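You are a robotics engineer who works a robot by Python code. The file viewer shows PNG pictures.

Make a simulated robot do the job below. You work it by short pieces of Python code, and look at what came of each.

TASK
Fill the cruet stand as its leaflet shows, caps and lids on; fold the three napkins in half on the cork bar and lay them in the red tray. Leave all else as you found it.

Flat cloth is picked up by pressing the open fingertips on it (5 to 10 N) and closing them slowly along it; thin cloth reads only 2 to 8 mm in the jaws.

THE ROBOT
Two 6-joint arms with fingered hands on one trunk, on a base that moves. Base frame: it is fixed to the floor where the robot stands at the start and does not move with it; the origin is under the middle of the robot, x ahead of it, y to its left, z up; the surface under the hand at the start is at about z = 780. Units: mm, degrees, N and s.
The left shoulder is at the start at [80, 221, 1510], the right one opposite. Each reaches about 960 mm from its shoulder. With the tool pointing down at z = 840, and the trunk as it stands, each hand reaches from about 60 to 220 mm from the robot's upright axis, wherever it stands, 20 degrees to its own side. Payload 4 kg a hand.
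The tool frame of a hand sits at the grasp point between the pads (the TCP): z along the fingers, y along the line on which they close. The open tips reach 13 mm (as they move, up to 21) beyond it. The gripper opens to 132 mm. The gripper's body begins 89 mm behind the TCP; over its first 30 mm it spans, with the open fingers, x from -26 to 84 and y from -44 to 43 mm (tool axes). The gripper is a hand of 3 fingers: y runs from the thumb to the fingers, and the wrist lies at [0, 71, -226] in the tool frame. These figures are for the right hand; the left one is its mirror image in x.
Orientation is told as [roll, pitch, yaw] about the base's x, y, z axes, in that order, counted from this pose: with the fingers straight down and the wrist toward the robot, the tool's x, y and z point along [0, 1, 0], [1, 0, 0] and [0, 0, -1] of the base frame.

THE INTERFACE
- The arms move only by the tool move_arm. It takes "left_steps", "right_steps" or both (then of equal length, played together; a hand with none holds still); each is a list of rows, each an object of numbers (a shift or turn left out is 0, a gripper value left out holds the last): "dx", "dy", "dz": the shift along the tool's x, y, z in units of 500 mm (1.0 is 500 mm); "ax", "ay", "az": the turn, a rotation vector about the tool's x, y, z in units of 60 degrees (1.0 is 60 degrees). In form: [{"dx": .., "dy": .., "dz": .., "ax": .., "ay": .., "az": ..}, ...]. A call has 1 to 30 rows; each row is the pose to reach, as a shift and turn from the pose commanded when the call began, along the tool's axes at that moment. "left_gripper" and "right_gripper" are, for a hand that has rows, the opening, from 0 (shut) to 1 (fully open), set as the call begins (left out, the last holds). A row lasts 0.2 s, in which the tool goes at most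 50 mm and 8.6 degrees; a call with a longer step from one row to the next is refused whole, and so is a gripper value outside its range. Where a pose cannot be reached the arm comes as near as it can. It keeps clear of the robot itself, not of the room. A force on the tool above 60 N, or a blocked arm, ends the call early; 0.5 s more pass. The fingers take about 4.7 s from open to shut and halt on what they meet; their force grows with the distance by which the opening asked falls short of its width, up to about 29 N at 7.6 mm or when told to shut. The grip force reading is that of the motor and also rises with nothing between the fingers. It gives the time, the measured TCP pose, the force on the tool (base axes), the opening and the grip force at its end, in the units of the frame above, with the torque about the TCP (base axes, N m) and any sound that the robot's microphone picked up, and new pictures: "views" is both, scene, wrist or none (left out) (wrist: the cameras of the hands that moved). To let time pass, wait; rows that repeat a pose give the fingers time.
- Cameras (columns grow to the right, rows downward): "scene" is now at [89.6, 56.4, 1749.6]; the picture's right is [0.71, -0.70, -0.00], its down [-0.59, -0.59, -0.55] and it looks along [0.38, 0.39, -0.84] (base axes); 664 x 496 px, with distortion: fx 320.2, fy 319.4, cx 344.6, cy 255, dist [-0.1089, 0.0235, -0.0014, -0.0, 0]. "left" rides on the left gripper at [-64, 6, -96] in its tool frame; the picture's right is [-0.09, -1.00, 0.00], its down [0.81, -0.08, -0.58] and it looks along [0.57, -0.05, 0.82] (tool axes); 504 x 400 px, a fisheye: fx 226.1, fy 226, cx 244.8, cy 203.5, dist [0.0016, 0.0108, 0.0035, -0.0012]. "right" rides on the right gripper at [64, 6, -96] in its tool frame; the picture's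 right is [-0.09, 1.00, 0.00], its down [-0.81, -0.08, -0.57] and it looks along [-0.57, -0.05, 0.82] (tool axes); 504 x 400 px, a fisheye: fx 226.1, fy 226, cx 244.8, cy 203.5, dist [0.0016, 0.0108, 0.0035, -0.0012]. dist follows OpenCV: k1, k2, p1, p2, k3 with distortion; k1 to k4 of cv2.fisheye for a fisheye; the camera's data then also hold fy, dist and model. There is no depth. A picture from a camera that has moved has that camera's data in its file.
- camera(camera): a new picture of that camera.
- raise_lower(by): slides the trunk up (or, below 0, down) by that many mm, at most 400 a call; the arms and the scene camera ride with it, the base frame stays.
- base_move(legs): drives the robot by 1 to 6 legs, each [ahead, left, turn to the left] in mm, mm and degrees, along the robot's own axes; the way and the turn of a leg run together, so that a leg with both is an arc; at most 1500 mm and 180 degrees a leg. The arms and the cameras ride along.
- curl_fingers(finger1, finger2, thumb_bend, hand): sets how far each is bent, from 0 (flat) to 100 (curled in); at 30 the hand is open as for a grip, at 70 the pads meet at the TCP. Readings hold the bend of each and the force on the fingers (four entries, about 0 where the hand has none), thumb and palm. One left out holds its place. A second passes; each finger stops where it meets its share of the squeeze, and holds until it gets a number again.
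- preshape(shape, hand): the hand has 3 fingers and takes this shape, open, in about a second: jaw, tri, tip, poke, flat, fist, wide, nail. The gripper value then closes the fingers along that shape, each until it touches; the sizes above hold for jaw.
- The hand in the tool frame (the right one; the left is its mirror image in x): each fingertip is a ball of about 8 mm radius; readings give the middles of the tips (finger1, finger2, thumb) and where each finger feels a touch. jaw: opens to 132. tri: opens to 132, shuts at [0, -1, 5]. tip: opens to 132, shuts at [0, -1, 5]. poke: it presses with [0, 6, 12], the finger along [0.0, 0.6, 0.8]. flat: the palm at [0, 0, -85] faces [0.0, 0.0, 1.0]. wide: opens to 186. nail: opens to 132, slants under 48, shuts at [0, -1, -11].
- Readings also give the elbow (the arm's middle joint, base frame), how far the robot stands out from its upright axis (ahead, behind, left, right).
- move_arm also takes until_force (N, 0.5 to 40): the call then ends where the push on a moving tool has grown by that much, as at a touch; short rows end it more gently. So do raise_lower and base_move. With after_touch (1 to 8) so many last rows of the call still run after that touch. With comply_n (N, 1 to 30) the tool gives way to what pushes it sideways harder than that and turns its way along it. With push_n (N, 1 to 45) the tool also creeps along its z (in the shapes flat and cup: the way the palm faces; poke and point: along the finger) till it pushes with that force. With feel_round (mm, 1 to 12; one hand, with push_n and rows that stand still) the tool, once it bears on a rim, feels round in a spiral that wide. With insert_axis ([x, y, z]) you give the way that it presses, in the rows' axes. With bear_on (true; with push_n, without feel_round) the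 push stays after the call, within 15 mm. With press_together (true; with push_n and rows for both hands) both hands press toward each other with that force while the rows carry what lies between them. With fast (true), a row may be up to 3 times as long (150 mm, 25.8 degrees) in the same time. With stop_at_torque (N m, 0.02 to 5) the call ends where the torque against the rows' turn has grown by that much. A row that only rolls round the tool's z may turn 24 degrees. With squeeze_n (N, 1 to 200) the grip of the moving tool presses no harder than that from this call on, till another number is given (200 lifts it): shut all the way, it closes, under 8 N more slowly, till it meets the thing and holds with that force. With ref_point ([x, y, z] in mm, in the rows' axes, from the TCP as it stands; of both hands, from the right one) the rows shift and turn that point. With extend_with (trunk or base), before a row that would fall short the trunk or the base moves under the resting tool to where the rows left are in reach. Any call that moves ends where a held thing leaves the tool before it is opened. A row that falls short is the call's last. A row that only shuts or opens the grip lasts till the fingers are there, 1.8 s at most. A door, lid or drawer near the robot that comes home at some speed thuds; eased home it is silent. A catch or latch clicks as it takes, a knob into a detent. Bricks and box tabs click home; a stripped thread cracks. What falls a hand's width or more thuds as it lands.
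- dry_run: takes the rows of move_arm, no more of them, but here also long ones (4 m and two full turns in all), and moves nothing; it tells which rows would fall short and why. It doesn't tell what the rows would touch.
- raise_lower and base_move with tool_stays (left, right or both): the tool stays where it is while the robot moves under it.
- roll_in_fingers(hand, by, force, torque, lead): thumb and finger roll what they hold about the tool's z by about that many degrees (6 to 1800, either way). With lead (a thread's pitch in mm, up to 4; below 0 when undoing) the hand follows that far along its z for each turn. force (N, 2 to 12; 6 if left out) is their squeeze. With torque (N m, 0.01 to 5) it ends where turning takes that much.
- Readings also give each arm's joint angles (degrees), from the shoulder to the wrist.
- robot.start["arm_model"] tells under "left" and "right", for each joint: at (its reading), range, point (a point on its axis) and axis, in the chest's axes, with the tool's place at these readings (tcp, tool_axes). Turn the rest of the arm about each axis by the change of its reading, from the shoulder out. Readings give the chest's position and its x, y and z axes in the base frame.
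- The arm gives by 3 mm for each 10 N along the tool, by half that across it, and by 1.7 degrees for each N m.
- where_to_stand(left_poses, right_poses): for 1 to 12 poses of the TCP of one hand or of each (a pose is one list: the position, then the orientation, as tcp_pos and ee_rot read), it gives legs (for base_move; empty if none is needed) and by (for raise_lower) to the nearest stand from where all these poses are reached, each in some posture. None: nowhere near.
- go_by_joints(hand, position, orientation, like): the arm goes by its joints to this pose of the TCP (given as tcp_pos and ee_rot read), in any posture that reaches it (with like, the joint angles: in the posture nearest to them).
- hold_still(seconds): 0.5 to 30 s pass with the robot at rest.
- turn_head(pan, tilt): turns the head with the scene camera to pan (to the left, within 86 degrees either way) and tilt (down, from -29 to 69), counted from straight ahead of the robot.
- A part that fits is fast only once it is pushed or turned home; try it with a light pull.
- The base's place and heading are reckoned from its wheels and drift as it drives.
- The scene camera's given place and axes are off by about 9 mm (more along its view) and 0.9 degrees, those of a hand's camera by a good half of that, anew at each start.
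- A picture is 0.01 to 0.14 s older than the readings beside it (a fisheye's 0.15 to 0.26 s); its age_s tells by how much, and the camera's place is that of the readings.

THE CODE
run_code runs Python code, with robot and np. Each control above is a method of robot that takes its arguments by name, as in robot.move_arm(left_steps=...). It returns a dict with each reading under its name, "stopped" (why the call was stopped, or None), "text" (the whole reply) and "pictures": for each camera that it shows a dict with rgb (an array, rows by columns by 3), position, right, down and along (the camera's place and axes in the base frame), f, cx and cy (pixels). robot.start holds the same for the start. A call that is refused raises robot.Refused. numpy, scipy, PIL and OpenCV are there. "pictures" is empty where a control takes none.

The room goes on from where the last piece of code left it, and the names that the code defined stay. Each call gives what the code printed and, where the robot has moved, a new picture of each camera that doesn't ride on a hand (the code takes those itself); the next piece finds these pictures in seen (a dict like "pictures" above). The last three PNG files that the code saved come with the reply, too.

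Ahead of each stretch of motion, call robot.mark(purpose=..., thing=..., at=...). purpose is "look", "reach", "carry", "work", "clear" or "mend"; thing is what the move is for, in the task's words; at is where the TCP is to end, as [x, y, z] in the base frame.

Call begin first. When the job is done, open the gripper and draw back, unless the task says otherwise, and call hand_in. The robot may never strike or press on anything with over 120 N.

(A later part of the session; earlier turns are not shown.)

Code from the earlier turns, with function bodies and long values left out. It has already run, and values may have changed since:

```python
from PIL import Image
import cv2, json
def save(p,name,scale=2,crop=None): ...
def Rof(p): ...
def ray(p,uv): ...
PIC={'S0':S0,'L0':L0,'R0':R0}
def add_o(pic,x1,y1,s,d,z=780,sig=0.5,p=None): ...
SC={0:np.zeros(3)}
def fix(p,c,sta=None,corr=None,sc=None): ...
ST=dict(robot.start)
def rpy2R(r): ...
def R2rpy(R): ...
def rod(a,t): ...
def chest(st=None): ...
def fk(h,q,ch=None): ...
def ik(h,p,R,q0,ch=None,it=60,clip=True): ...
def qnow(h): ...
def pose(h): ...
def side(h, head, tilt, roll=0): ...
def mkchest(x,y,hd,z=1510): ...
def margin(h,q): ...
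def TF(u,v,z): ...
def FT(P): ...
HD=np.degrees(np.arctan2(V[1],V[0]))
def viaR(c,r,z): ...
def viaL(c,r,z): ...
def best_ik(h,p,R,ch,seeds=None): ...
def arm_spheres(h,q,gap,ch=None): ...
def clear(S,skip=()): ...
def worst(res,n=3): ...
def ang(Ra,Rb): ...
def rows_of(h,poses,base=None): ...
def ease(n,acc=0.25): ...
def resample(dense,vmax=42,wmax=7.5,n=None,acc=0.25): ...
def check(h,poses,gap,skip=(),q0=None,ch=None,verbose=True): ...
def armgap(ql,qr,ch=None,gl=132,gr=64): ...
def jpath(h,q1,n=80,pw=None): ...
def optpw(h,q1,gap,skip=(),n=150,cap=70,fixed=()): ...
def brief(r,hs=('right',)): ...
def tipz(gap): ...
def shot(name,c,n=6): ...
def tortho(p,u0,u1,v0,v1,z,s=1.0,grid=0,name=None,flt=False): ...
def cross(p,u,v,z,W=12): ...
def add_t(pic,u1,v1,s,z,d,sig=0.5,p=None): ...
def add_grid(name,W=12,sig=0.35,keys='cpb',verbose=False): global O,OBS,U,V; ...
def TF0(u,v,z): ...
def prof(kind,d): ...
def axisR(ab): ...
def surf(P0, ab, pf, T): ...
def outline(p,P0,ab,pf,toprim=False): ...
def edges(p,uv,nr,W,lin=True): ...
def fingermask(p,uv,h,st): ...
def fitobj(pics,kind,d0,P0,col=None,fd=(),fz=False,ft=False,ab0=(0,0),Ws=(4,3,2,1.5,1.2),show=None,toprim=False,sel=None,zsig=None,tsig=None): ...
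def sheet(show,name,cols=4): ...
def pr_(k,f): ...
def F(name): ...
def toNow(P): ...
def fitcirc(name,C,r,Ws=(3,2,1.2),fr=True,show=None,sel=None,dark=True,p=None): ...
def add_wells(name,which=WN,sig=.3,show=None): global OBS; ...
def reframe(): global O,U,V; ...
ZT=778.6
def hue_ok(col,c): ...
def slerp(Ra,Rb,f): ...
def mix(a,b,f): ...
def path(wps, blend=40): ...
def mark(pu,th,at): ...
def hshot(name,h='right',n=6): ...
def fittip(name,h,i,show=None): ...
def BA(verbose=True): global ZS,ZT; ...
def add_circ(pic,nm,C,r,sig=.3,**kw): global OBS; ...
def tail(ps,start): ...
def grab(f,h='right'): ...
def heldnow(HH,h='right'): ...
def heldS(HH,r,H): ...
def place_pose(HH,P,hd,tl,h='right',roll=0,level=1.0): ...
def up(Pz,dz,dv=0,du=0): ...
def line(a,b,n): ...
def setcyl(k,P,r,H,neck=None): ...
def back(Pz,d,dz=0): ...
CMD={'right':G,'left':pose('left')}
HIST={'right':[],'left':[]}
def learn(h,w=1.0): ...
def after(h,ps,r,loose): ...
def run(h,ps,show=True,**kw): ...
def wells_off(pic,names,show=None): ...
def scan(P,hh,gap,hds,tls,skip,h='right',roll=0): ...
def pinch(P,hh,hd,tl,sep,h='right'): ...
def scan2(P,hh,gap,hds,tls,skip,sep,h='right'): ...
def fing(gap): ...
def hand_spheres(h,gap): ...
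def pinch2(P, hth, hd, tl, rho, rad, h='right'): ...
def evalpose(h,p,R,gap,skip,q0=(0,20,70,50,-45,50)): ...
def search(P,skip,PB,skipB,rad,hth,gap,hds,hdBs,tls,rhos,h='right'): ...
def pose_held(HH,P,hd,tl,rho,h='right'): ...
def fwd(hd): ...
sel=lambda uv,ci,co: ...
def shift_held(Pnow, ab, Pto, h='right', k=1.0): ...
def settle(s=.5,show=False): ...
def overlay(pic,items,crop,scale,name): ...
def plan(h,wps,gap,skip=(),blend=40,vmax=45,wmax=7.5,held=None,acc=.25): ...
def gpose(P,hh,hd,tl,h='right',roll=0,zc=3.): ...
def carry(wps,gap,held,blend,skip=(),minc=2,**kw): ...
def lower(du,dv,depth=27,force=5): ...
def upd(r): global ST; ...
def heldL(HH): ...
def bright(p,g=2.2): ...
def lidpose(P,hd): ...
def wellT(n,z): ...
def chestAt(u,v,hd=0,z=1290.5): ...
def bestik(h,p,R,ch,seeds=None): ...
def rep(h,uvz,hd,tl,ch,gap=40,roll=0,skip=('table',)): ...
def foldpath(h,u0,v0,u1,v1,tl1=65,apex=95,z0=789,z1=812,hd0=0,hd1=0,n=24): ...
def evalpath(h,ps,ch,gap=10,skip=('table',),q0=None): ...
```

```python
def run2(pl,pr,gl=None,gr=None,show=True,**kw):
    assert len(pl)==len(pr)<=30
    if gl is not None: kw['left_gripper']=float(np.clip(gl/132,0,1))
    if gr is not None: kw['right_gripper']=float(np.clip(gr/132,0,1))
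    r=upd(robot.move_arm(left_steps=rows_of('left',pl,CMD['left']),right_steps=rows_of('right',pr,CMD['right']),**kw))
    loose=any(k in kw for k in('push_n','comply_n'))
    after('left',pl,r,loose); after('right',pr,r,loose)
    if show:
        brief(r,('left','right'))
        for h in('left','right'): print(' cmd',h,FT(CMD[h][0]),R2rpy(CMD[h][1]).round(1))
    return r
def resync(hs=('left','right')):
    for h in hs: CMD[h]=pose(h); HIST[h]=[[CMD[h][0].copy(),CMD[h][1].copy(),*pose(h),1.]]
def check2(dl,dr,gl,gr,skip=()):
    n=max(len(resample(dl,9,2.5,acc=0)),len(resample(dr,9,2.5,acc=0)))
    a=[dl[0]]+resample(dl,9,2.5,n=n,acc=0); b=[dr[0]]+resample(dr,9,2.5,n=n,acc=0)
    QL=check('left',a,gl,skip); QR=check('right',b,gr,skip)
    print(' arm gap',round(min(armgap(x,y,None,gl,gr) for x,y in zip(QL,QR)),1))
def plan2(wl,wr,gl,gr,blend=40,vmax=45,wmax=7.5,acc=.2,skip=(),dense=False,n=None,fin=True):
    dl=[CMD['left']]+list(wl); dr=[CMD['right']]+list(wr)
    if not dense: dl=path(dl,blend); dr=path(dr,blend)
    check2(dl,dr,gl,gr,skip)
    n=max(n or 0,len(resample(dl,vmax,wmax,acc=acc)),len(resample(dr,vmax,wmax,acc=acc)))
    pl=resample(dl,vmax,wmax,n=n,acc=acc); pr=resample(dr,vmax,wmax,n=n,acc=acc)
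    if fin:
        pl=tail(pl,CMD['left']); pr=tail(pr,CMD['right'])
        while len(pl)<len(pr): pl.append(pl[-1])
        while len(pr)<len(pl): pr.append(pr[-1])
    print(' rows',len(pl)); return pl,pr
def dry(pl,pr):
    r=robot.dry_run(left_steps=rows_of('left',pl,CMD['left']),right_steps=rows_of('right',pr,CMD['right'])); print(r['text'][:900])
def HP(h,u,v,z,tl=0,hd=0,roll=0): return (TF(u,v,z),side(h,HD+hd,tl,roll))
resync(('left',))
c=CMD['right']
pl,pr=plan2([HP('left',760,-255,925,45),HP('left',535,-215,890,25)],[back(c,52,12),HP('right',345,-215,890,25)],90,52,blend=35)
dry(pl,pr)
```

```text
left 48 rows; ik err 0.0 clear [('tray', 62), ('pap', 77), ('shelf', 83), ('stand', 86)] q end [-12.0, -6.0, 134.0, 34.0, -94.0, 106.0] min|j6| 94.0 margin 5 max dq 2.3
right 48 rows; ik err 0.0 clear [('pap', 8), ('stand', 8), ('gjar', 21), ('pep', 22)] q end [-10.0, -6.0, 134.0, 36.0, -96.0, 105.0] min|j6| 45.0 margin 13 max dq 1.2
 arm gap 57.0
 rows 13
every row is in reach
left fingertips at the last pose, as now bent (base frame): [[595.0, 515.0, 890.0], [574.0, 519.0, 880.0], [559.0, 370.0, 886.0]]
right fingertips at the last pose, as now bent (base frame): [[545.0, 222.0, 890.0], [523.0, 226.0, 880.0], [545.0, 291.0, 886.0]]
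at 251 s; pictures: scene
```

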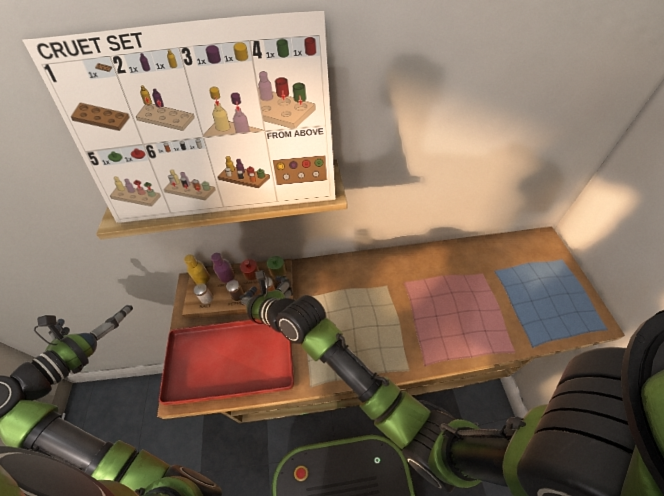

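```python
pl,pr=plan2([HP('left',760,-250,925,45),HP('left',530,-195,895,25)],[back(c,52,12),HP('right',350,-190,895,25)],90,52,blend=35)
mark('reach','cream napkin',TF(276,-144,790))
r=run2(pl,pr,gl=36)
r=upd(robot.base_move(legs=[[-120,-82,0]])); brief(r,('left','right')); print(ST['robot x, y, heading'],ST['chest position'])
settle(); resync()
SC[2]=SC[1].copy(); STN=2
shot('S2a','scene',8); hshot('n0R'); hshot('n0L','left')
for n in('S2a','n0R','n0L'): add_grid(n,verbose=True)
save(PIC['n0R'],'r.png',1.5); save(PIC['n0L'],'l.png',1.5)
```

```text
left 49 rows; ik err 0.0 clear [('pap', 62), ('shelf', 65), ('tray', 67), ('pep', 76)] q end [-12.0, -2.0, 131.0, 34.0, -95.0, 107.0] min|j6| 95.0 margin 6 max dq 2.3
right 49 rows; ik err 0.0 clear [('pap', 8), ('stand', 8), ('gjar', 21), ('pep', 22)] q end [-10.0, -2.0, 131.0, 36.0, -96.0, 105.0] min|j6| 45.0 margin 16 max dq 1.2
 arm gap 47.3
 rows 14
t=254.6 stopped=None
 left: uvz [ 529.2 -194.8  894.8] rot [-25.1, -0.1, 80.3] F [0.1, -0.4, -0.9] M [0.03, -0.09, 0.04] gap 35.8 grip 0.0 tips [[-12.1, 24.1, 4.4], [12.6, 24.8, 5.3], [-0.6, -27.0, 4.4]] ff [0.1, 0.0, 0.0, 0.0, 0.0, 0.0] q [-12.0, -2.4, 0.0, 131.4, 34.1, -94.7, 106.5]
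 right: uvz [ 349.8 -190.2  894.7] rot [25.2, 0.1, -99.8] F [-0.4, -0.7, -0.5] M [0.09, -0.1, 0.02] gap 51.2 grip 0.1 tips [[12.5, 34.1, 4.9], [-12.3, 33.0, 4.6], [-0.6, -34.9, 4.0]] ff [0.0, 0.0, 0.0, 0.1, 0.0, 0.1] q [-10.2, -2.0, 0.0, 130.8, 35.4, -95.4, 105.1] 
 ["left joints allow a turn about the tool's z of: [30.0, -60.0]", "right joints allow a turn about the tool's z of: [60.0, -20.0]"]
 cmd left [ 529.6 -194.9  894.8] [-25.1  -0.   80.3]
 cmd right [ 350.  -190.   894.9] [ 25.    0.  -99.7]
t=256.7 stopped=None
 left: uvz [ 445.5 -314.1  894.4] rot [-25.1, -0.1, 80.2] F [0.4, -0.5, -1.2] M [0.02, -0.08, 0.03] gap 35.8 grip 0.0 tips [[-12.1, 24.1, 4.4], [12.6, 24.8, 5.3], [-0.6, -27.0, 4.4]] ff [0.0, 0.1, 0.0, 0.0, 0.0, 0.0] q [-12.0, -2.4, 0.0, 131.3, 34.1, -94.7, 106.5]
 right: uvz [ 266.2 -309.6  894. ] rot [24.9, 0.0, -99.9] F [0.6, -1.2, -0.1] M [0.16, 0.04, 0.07] gap 51.2 grip 0.1 tips [[12.5, 34.1, 4.9], [-12.3, 33.0, 4.6], [-0.6, -34.9, 4.0]] ff [0.1, 0.0, 0.0, 0.0, 0.0, 0.1] q [-10.2, -1.8, 0.0, 130.7, 35.4, -95.6, 105.2] 
 []
[-35.8, 374.2, -10.1] [-31.3, 372.1, 1290.5]
S2a 14 [('c11', -0.2, 2.6), ('c12', -0.3, 3.1), ('c22', 0.2, 2.9), ('c31', 0.1, 2.9), ('c32', -0.0, 2.7), ('c33', 0.0, 2.9), ('b11', -1.3, 1.7), ('b12', -1.4, 2.1), ('b21', -1.3, 1.3), ('b22', -1.4, 1.7), ('b23', -1.7, 1.9), ('b31', -1.1, 1.0), ('b32', -1.2, 1.4), ('b33', -1.6, 1.1)]
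n0R 16 [('c11', -1.4, 1.0), ('c12', -1.2, 1.0), ('c13', -1.0, 1.1), ('c21', -1.0, 1.6), ('c22', -0.5, 1.3), ('c23', -0.7, 1.2), ('c31', -0.9, 1.6), ('c33', -0.4, 1.3), ('p11', -1.2, 0.9), ('p12', -1.1, 0.9), ('p13', -1.3, 0.7), ('p21', -0.8, 1.1), ('p22', -1.1, 0.9), ('p23', -1.4, 0.8), ('p32', -0.9, 1.2), ('p33', -1.3, 0.9)]
n0L 12 [('c11', -1.0, 3.2), ('c12', -0.6, 3.1), ('c13', -0.6, 3.2), ('c21', -0.4, 3.5), ('c22', -0.3, 3.2), ('c23', -0.5, 3.1), ('c31', -0.3, 3.5), ('c33', -0.1, 3.1), ('p11', -1.0, 2.9), ('p12', -2.1, 3.0), ('p21', -1.1, 3.0), ('p22', -1.6, 2.9)]
at 257 s; pictures: scene, r.png, l.png
```

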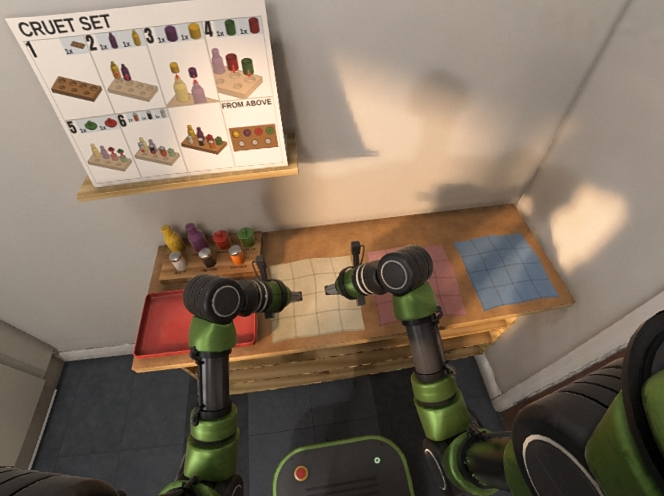

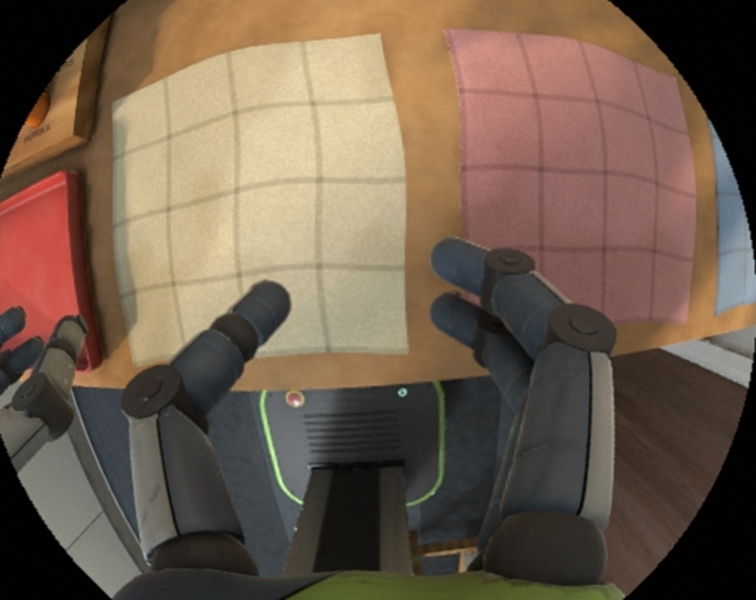

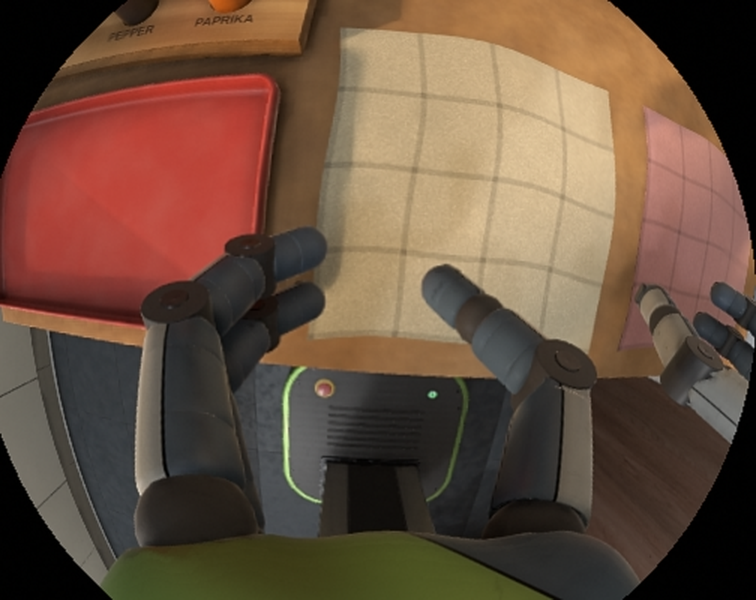

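```python
BA(verbose=False); print(SC, ZT)
a=tortho(F('n0L'),210,510,-400,-100,780.5,3,25); b=tortho(F('n0R'),210,510,-400,-100,780.5,3,25)
Image.fromarray(np.hstack([a,b])).save('o1.png')
tortho(F('S2a'),-1000,1200,-1100,100,0,.6,100,'o2.png')
print(FT(np.r_[ST['robot x, y, heading'][:2],0]), HD)
```

```text
{0: array([0., 0., 0.]), 1: array([ 0.3299346 , -0.02538863,  0.00206397]), 2: array([-0.68822762, -0.09908803,  0.00313039])} 778.4884149944559
[ 362.3 -801.3    0. ] -9.687385959518517
at 257 s; pictures: o1.png, o2.png
```

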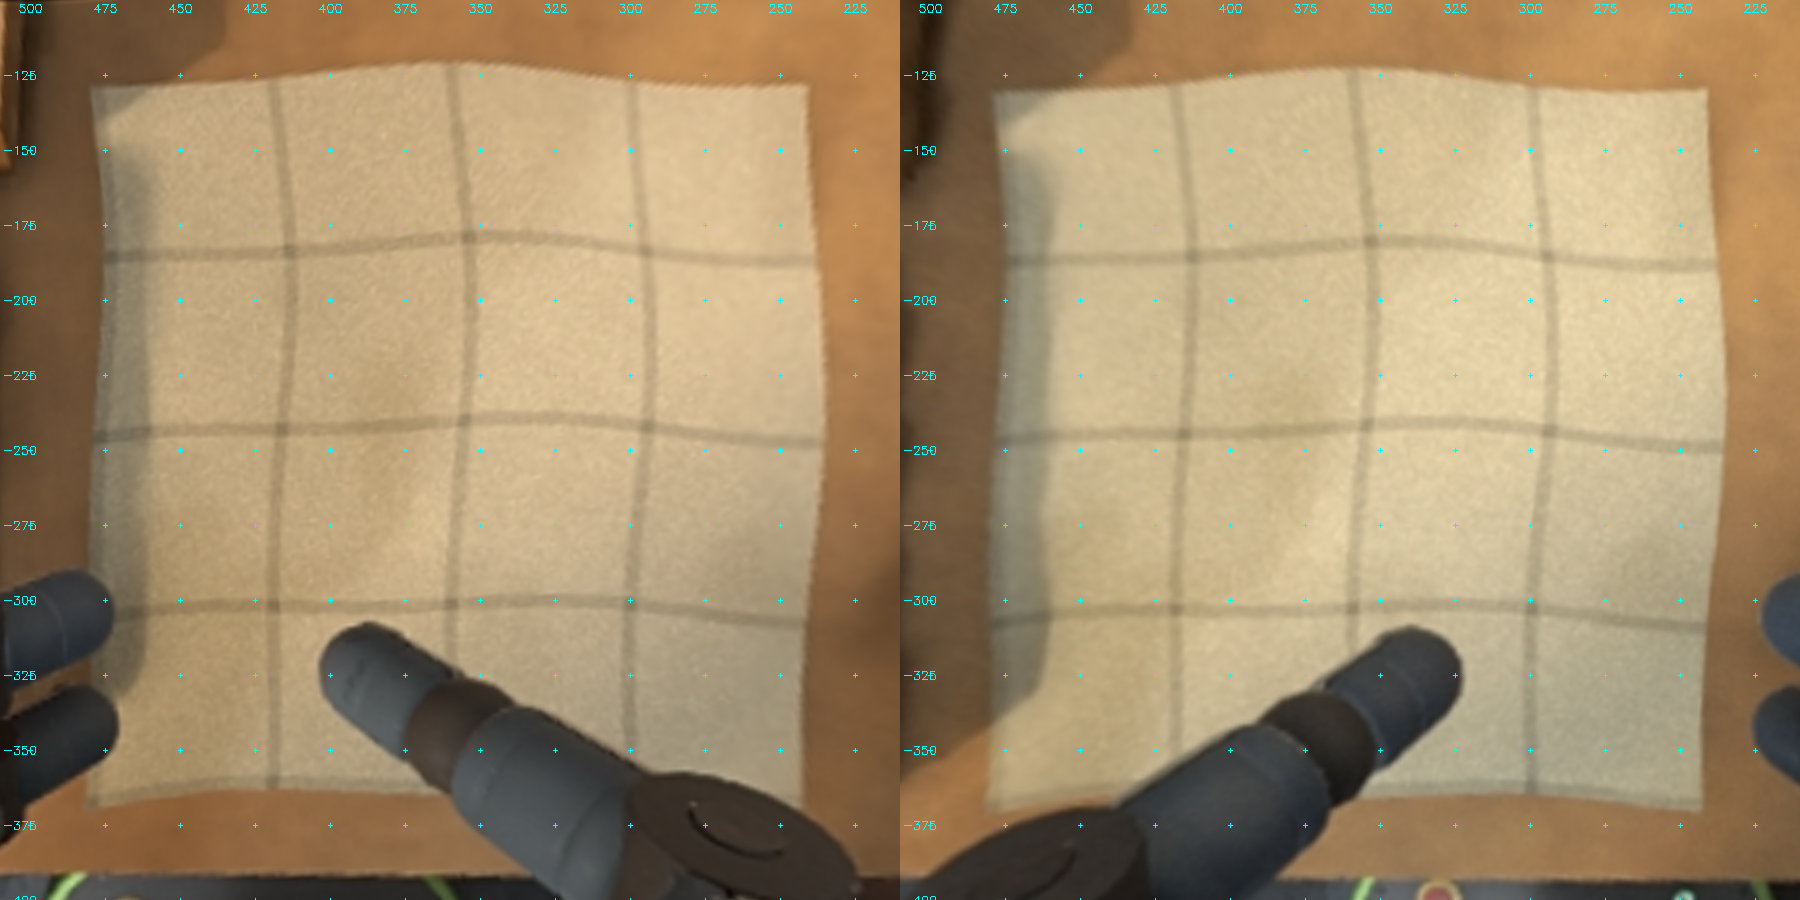

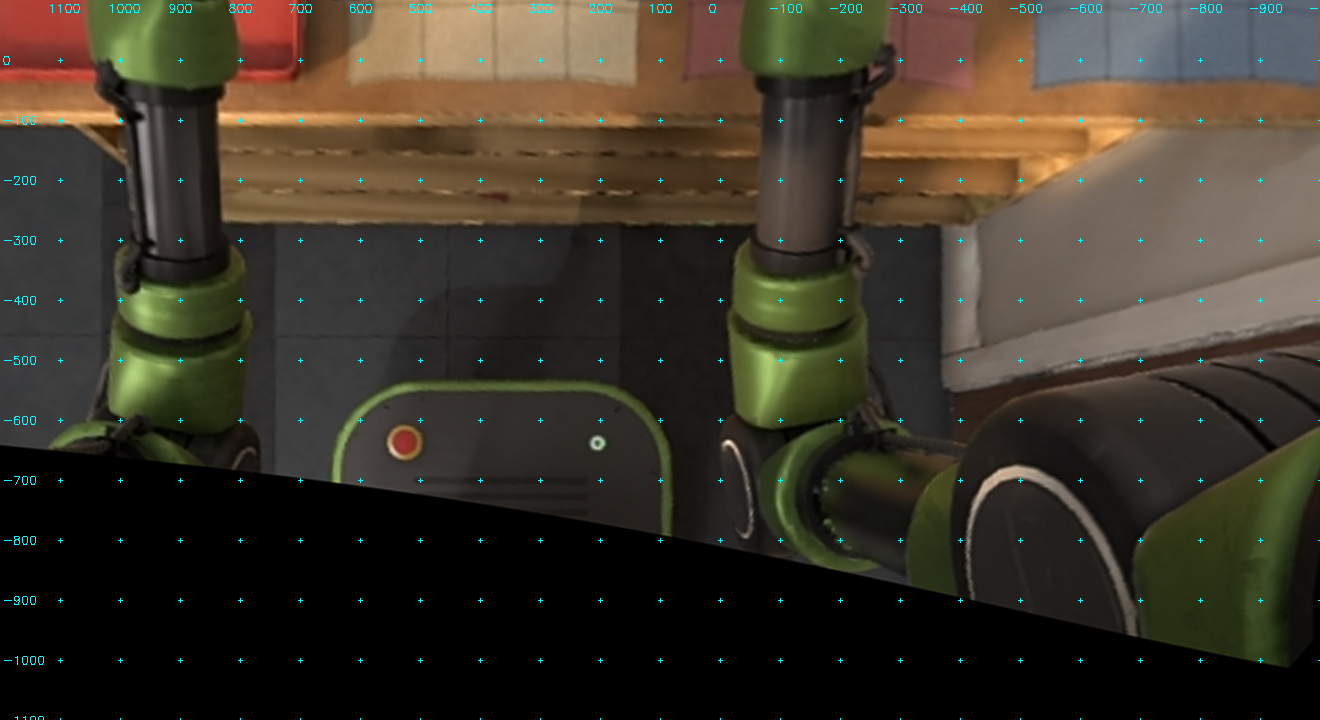

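```python
GL=HP('left',444.5,-145,802); GR=HP('right',273.5,-146.5,802)
pl,pr=plan2([HP('left',444.5,-160,850,4),GL],[HP('right',273.5,-160,850,4),GR],36,40,blend=40,skip=('table',))
dry(pl,pr)
r=run2(pl,pr,gr=36); settle(); hshot('n1R'); hshot('n1L','left')
def both(nl,nr,name='lr.png',s=1.8):
    Image.fromarray(cv2.resize(np.hstack([PIC[nl]['rgb'],PIC[nr]['rgb']]),None,fx=s,fy=s,interpolation=cv2.INTER_CUBIC)).save(name)
both('n1L','n1R')
def tipsuv(h):
    t,R=pose(h); return np.array([FT(t+R@np.array(x)) for x in ST[h+'_fingertips']])
print(tipsuv('left'),tipsuv('right'))
```

```text
left 24 rows; ik err 0.0 clear [('shelf', 10), ('stand', 12), ('leaf', 28), ('tray', 34)] q end [-6.0, 33.0, 69.0, 40.0, -95.0, 103.0] min|j6| 95.0 margin 15 max dq 3.2
right 24 rows; ik err 0.0 clear [('wall', 58), ('shelf', 104), ('leaf', 132), ('stand', 169)] q end [-6.0, 32.0, 70.0, 40.0, -95.0, 102.0] min|j6| 95.0 margin 14 max dq 3.2
 arm gap 46.9
 rows 8
every row is in reach
left fingertips at the last pose, as now bent (base frame): [[641.0, 366.0, 797.0], [618.0, 370.0, 797.0], [621.0, 317.0, 798.0]]
right fingertips at the last pose, as now bent (base frame): [[600.0, 139.0, 797.0], [577.0, 144.0, 797.0], [600.0, 209.0, 798.0]]
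t=259.1 stopped=None
 left: uvz [ 444.7 -144.1  802.1] rot [0.1, -0.2, 80.3] F [-0.6, 1.1, -0.2] M [-0.2, -0.12, 0.03] gap 35.8 grip 0.0 tips [[-12.1, 24.1, 4.4], [12.6, 24.8, 5.3], [-0.6, -27.0, 4.4]] ff [0.0, 0.1, 0.1, 0.0, 0.0, 0.0] q [-6.6, 32.4, 0.0, 70.0, 39.6, -95.1, 103.0]
 right: uvz [ 273.2 -146.4  801.5] rot [0.1, -0.2, -99.8] F [0.4, -0.3, 0.5] M [0.04, 0.05, 0.02] gap 37.0 grip 0.0 tips [[11.9, 26.7, 4.8], [-12.1, 26.1, 4.8], [0.2, -27.2, 3.8]] ff [0.1, 0.0, 0.1, 0.0, 0.0, 0.0] q [-6.4, 31.9, 0.0, 70.6, 39.7, -95.4, 102.7] 
 ["left joints allow a turn about the tool's z of: [40.0, -70.0]", "right joints allow a turn about the tool's z of: [70.0, -40.0]"]
 cmd left [ 444.6 -144.6  802. ] [ 0.  -0.1 80.3]
 cmd right [ 273.2 -146.4  801.8] [  0.   -0.1 -99.7]
[[ 468.7 -132.4  797.7]
 [ 469.4 -157.1  796.8]
 [ 417.6 -143.9  797.5]] [[ 246.5 -134.5  797. ]
 [ 247.1 -158.5  796.9]
 [ 300.4 -146.3  797.9]]
at 260 s; pictures: scene, lr.png
```

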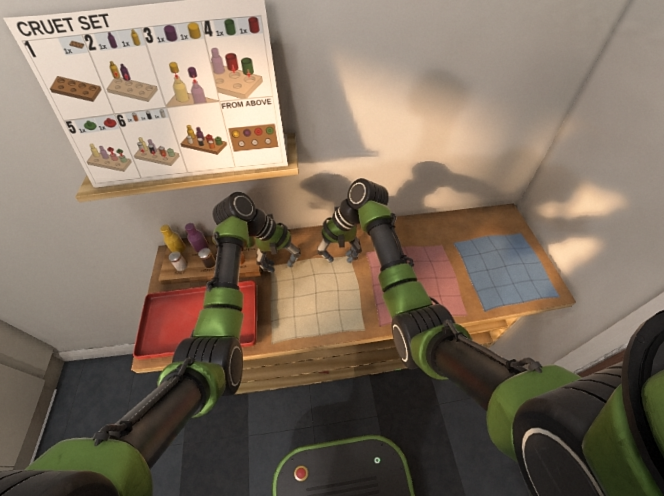

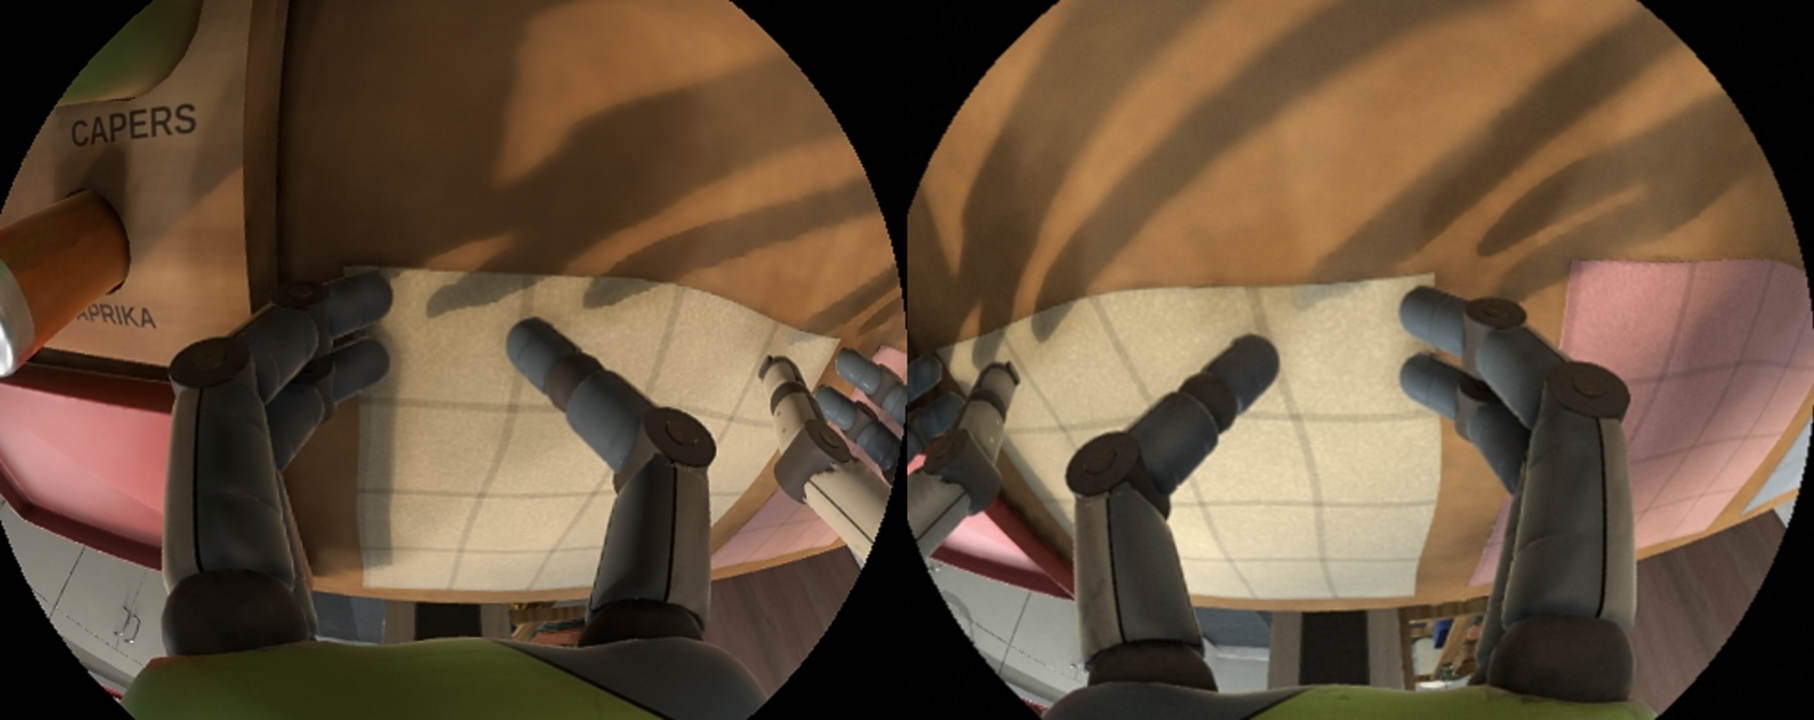

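```python
mark('work','cream napkin',TF(273,-146,793))
a,b=CMD['left'],CMD['right']
r=run2([up(a,-3)]*6,[up(b,-3)]*6,push_n=7)
print(r['text'][:600])
print(tipsuv('left'),tipsuv('right'))
```

```text
t=261.3 stopped=None
 left: uvz [ 444.1 -144.2  795.1] rot [-0.1, -0.2, 80.2] F [-1.5, 0.6, 8.1] M [-0.04, -0.09, 0.02] gap 35.4 grip 0.1 tips [[-12.7, 26.6, 4.6], [12.8, 26.3, 4.5], [-0.6, -27.0, 4.4]] ff [0.1, 0.0, 0.0, 0.0, 0.0, 0.0] q [-6.6, 32.4, 0.0, 68.5, 39.6, -93.9, 102.0]
 right: uvz [ 273.7 -146.2  795.2] rot [0.3, -0.1, -99.8] F [-1.5, -0.5, 7.3] M [-0.09, -0.05, -0.02] gap 34.9 grip 0.0 tips [[12.1, 25.7, 6.3], [-12.1, 26.1, 4.8], [0.2, -27.2, 3.8]] ff [0.0, 0.1, 0.0, 0.0, 0.0, 0.0] q [-6.5, 32.1, 0.0, 69.1, 39.7, -94.3, 101.8] 
 ["left joints allow a turn about the tool's z of: [40.0, -70.0]", "right joints allow a turn about the tool's z of: [70.0, -40.0]"]
 cmd left [ 444.1 -144.2  795.1] [ 0.  -0.1 80.3]
 cmd right [ 273.7 -146.2  795.2] [  0.   -0.1 -99.7]
clock: 261.3
left_tcp_pos: [625.6, 342.2, 795.1]
left_ee_rot: [-0.1, -0.2, 80.2]
left_wrist_force: [-1.5, 0.6, 8.1]
left_mean force: [-1.19, 0.56, 6.2]
left_moment: [-0.04, -0.09, 0.02]
left_finger_gap: 35.4
left_grasp_force: 0.1
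left_shape: jaw
left_bend: [59.0, 59.0, 59.0]
left_finger forces: [0.1, 0.0, 0.0, 0.0, 0.0, 0.0]
left_fingertips: [[-12.7, 26.6, 4.6], [12.8, 26.3, 4.5], [-0.6, -27.0, 4.4]]
left_joint angles: [-6.6, 32.4, 0.0, 68.5, 39.6, -93.9, 102.0]
left_elbow: [306.0, 509.0, 994.0]
right_tcp_pos: [594.5, 174.6, 795.2]
right_ee_rot: [0.3, -0.1, -99.8]
right_wrist_force: [-1.5, -0.
[[ 470.8 -131.6  790.6]
 [ 470.4 -157.1  790.7]
 [ 417.1 -143.6  790.6]] [[ 248.  -134.   789. ]
 [ 247.6 -158.2  790.4]
 [ 300.9 -146.   791.4]]
at 261 s; pictures: scene
```

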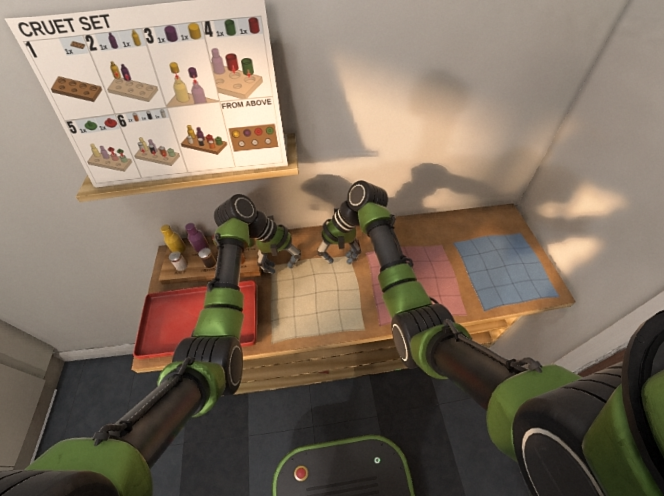

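```python
a,b=CMD['left'],CMD['right']
ds=[4,7,10,12.5,14.5,15,15,15,15]
r=run2([up(a,0,0,-d) for d in ds],[up(b,0,0,d) for d in ds],gl=0,gr=0,push_n=7,squeeze_n=20)
print(tipsuv('left'),tipsuv('right'))
settle(); hshot('n2R'); hshot('n2L','left'); both('n2L','n2R')
```

```text
t=263.9 stopped=stopped in row 9 (right hand): the held thing left the tool; the commanded pose is now the measured one
 left: uvz [ 429.7 -144.1  795.8] rot [-0.1, -0.2, 80.3] F [0.3, -0.1, 3.2] M [-0.06, -0.1, 0.02] gap 6.3 grip 20.0 tips [[-12.5, 14.3, 4.2], [12.0, 11.3, 1.8], [0.1, 4.0, -1.1]] ff [0.0, 0.0, 0.0, 0.0, 0.0, 0.1] q [-8.1, 32.6, 0.0, 68.4, 39.3, -93.0, 103.3]
 right: uvz [ 288.4 -146.4  795.1] rot [0.2, -0.4, -99.9] F [-0.7, -1.5, 4.3] M [-0.01, 0.01, -0.02] gap 0.0 grip 0.0 tips [[11.4, 7.1, 6.3], [-12.4, 15.6, 5.5], [0.0, 1.3, 2.1]] ff [0.0, 0.1, 0.0, 0.0, 0.0, 0.0] q [-8.0, 32.2, 0.0, 69.0, 39.2, -93.4, 103.0] 
 ["left joints allow a turn about the tool's z of: [50.0, -60.0]", "right joints allow a turn about the tool's z of: [60.0, -50.0]", 'stopped in row 9 (right hand): the held thing left the tool; the commanded pose is now the measured one']
 cmd left [ 429.7 -144.1  795.8] [ 0.  -0.1 80.3]
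 cmd right [ 288.4 -146.4  795.1] [  0.   -0.1 -99.7]
[[ 444.1 -131.6  791.7]
 [ 441.  -156.1  794. ]
 [ 433.7 -144.2  796.9]] [[ 281.2 -135.   788.9]
 [ 272.7 -158.8  789.7]
 [ 287.  -146.4  793. ]]
at 266 s; pictures: scene, lr.png
```

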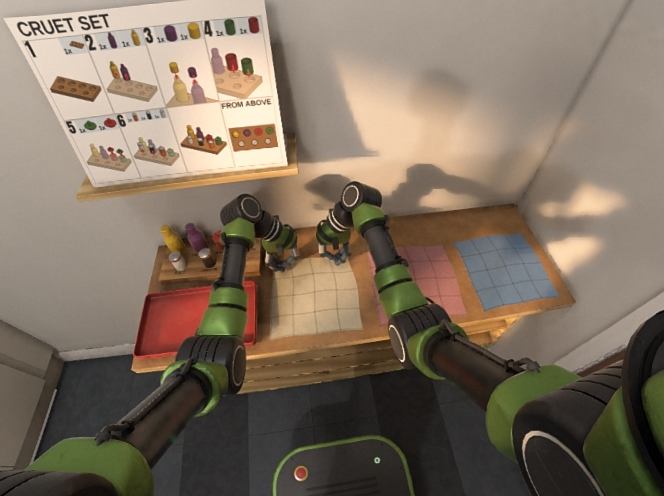

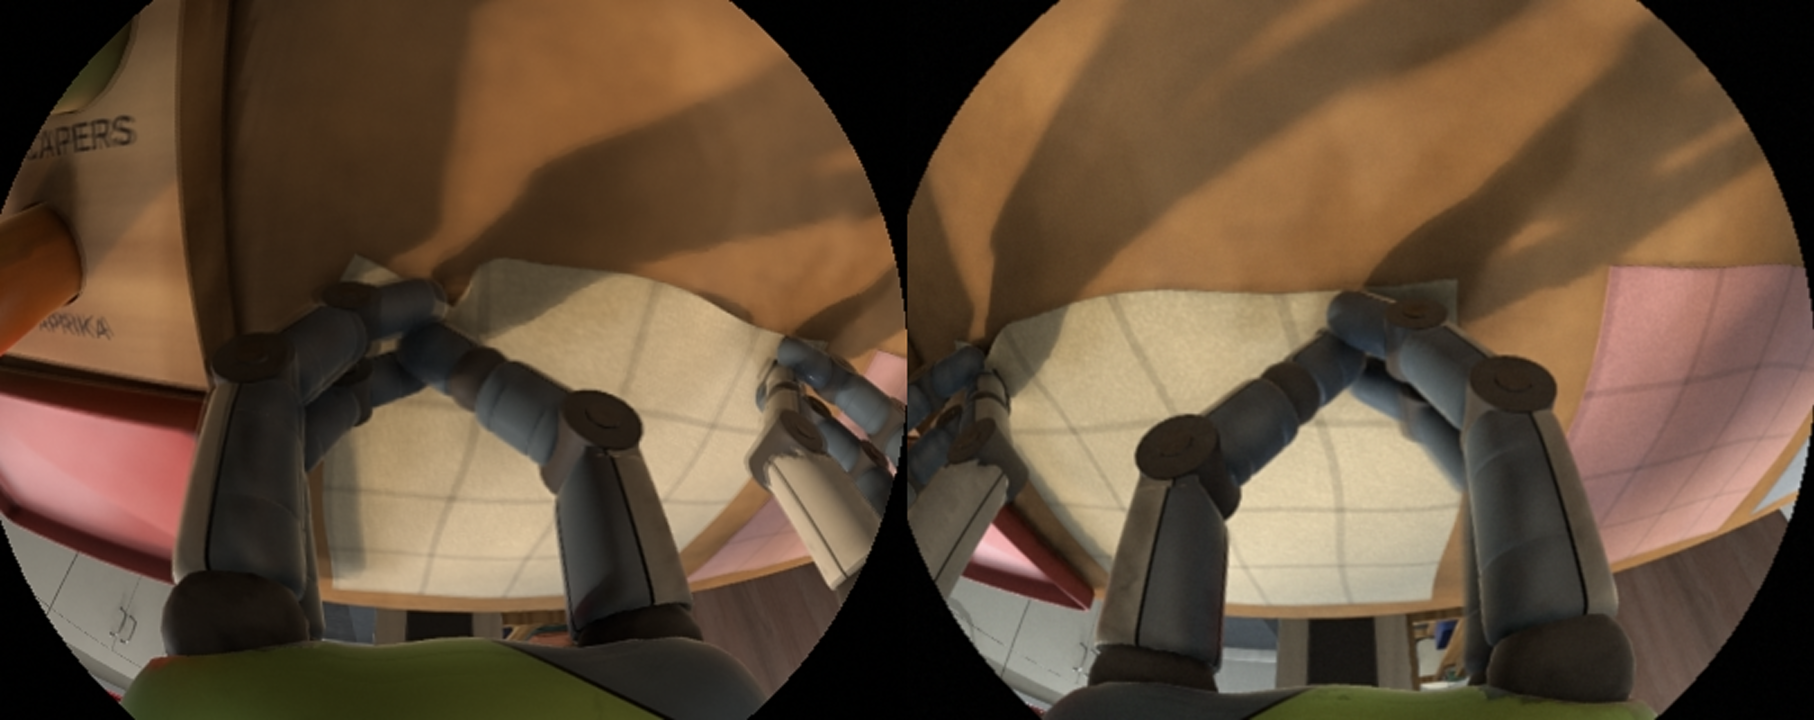

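```python
def zoom(n,c,hw,K=6,g=1.0):
    p=PIC[n]; im=cv2.warpAffine(p['rgb'],np.float32([[1/K,0,c[0]-hw[0]],[0,1/K,c[1]-hw[1]]]),(int(2*hw[0]*K),int(2*hw[1]*K)),flags=cv2.INTER_CUBIC|cv2.WARP_INVERSE_MAP)
    return np.clip(im.astype(float)*g,0,255).astype(np.uint8)
hshot('n2R',n=12); hshot('n2L','left',n=12)
Image.fromarray(zoom('n2L',(255,185),(110,70),7,1.7)).save('z1.png')
Image.fromarray(np.hstack([zoom('n2R',(250,185),(70,60),7,1.5),zoom('n2R',(50,215),(50,60),7,1.6)])).save('z2.png')
print(ST['text'][:1500])
```

```text
clock: 264.5
left_tcp_pos: [623.4, 327.5, 796.4]
left_ee_rot: [-0.2, -0.2, 80.3]
left_wrist_force: [-0.2, 0.9, 4.8]
left_mean force: [0.19, 0.44, 4.09]
left_moment: [0.0, -0.1, 0.05]
left_finger_gap: 2.9
left_grasp_force: 20.1
left_shape: jaw
left_bend: [67.0, 69.0, 72.0]
left_finger forces: [0.0, 0.0, 0.0, 0.0, 0.1, 0.0]
left_fingertips: [[-11.9, 13.6, 4.2], [12.0, 11.3, 1.8], [-0.1, 5.2, -0.8]]
left_joint angles: [-8.1, 32.7, 0.0, 68.3, 39.3, -93.0, 103.2]
left_elbow: [306.0, 503.0, 996.0]
right_tcp_pos: [596.6, 188.1, 796.0]
right_ee_rot: [0.3, -0.4, -99.9]
right_wrist_force: [-1.0, -2.8, 5.7]
right_mean force: [-1.0, -2.85, 5.76]
right_moment: [-0.05, -0.01, -0.06]
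right_finger_gap: 0.0
right_grasp_force: 0.0
right_shape: tip
right_bend: [71.0, 69.0, 70.0]
right_finger forces: [0.0, 0.0, 0.0, 0.1, 0.0, 0.0]
right_fingertips: [[12.1, 6.5, 6.0], [-12.8, 8.5, 5.4], [0.4, -1.3, 3.9]]
right_joint angles: [-8.0, 32.3, 0.0, 69.1, 39.1, -93.4, 103.0]
right_elbow: [239.0, 133.0, 994.0]
trunk travel left (down, up): [-543.0, 297.0]
robot x, y, heading: [-35.8, 374.2, -10.1]
stands out: [740.0, 290.0, 300.0, 300.0]
chest position: [-31.1, 371.4, 1290.6]
chest axes: [[0.9849, -0.1731, -0.0022], [0.1731, 0.9849, 0.0003], [0.0021, -0.0007, 1.0]]
head pan, tilt: [-8.1, 52.0]
at 270 s; pictures: z1.png, z2.png
```

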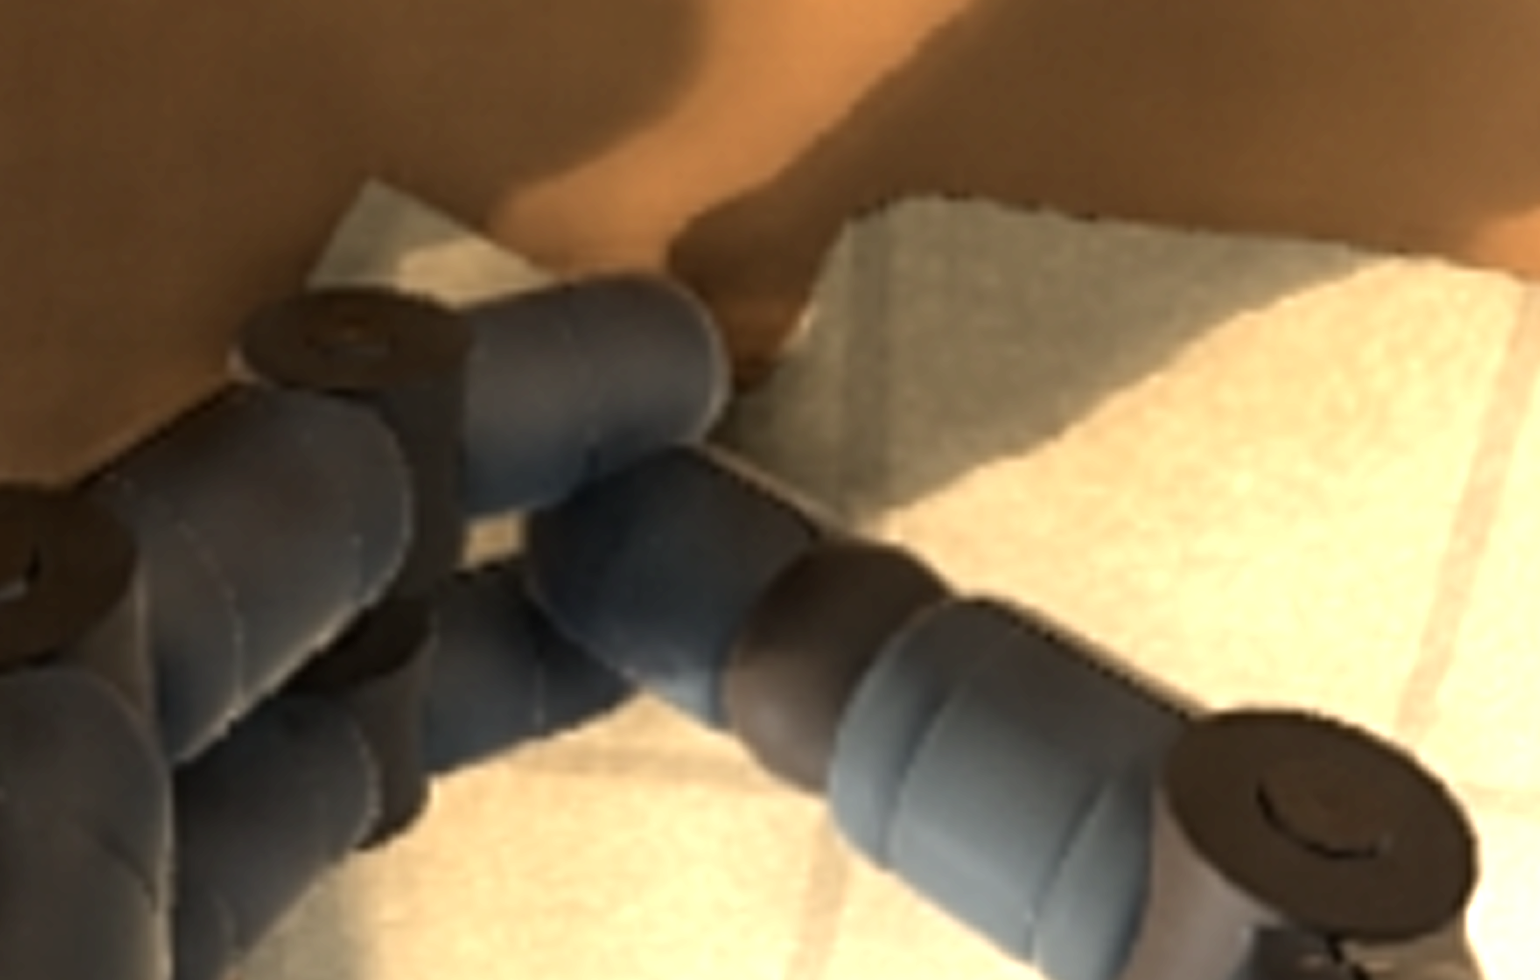

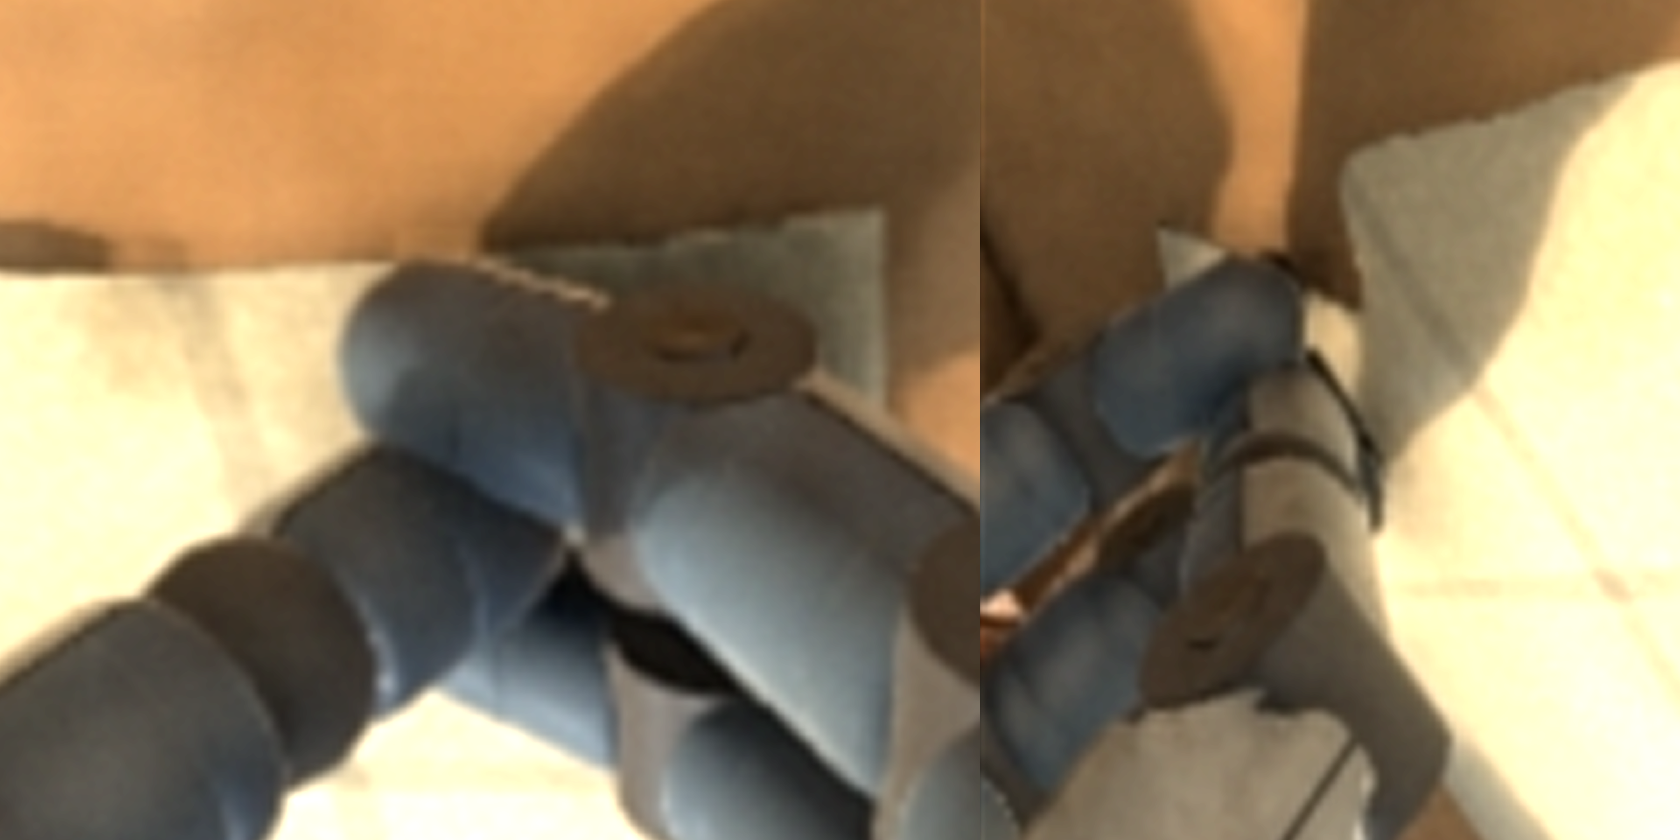

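```python
pL,pR=F('n2L'),F('n2R')
def tri2(a,b,pL,pR):
    A=np.zeros((3,3));B=np.zeros(3); ds=[]
    for p,x in((pL,a),(pR,b)):
        d=ray(p,np.array([x],float))[0]; d=d/np.linalg.norm(d); M=np.eye(3)-np.outer(d,d); A+=M; B+=M@p['position']; ds.append((M,p['position']))
    X=np.linalg.solve(A,B); return FT(X),round(float(np.linalg.norm(ds[0][0]@(X-ds[0][1]))),1)
for nm,a,b in (('apex',(250,171.4),(54.3,199.3)),('shoulder',(266.4,147.1),(52.1,178.6)),('corner',(198.1,140.4),(25.7,187.6))):
    print(nm,tri2(a,b,pL,pR))
print(tipsuv('left'))
a=tortho(F('n2L'),380,510,-200,-100,780.5,7,10); b=tortho(F('n2R'),210,340,-200,-100,780.5,7,10)
Image.fromarray(np.clip(np.hstack([a,b])*1.4,0,255).astype(np.uint8)).save('o1.png')
```

```text
apex (array([ 429.2, -138.4,  780.3]), 0.3)
shoulder (array([ 421.7, -122.5,  778.8]), 0.1)
corner (array([ 459.5, -122.9,  779.6]), 1.1)
[[ 442.9 -132.   792.3]
 [ 440.5 -155.9  794.6]
 [ 434.5 -143.8  797.2]]
at 270 s; pictures: o1.png
```

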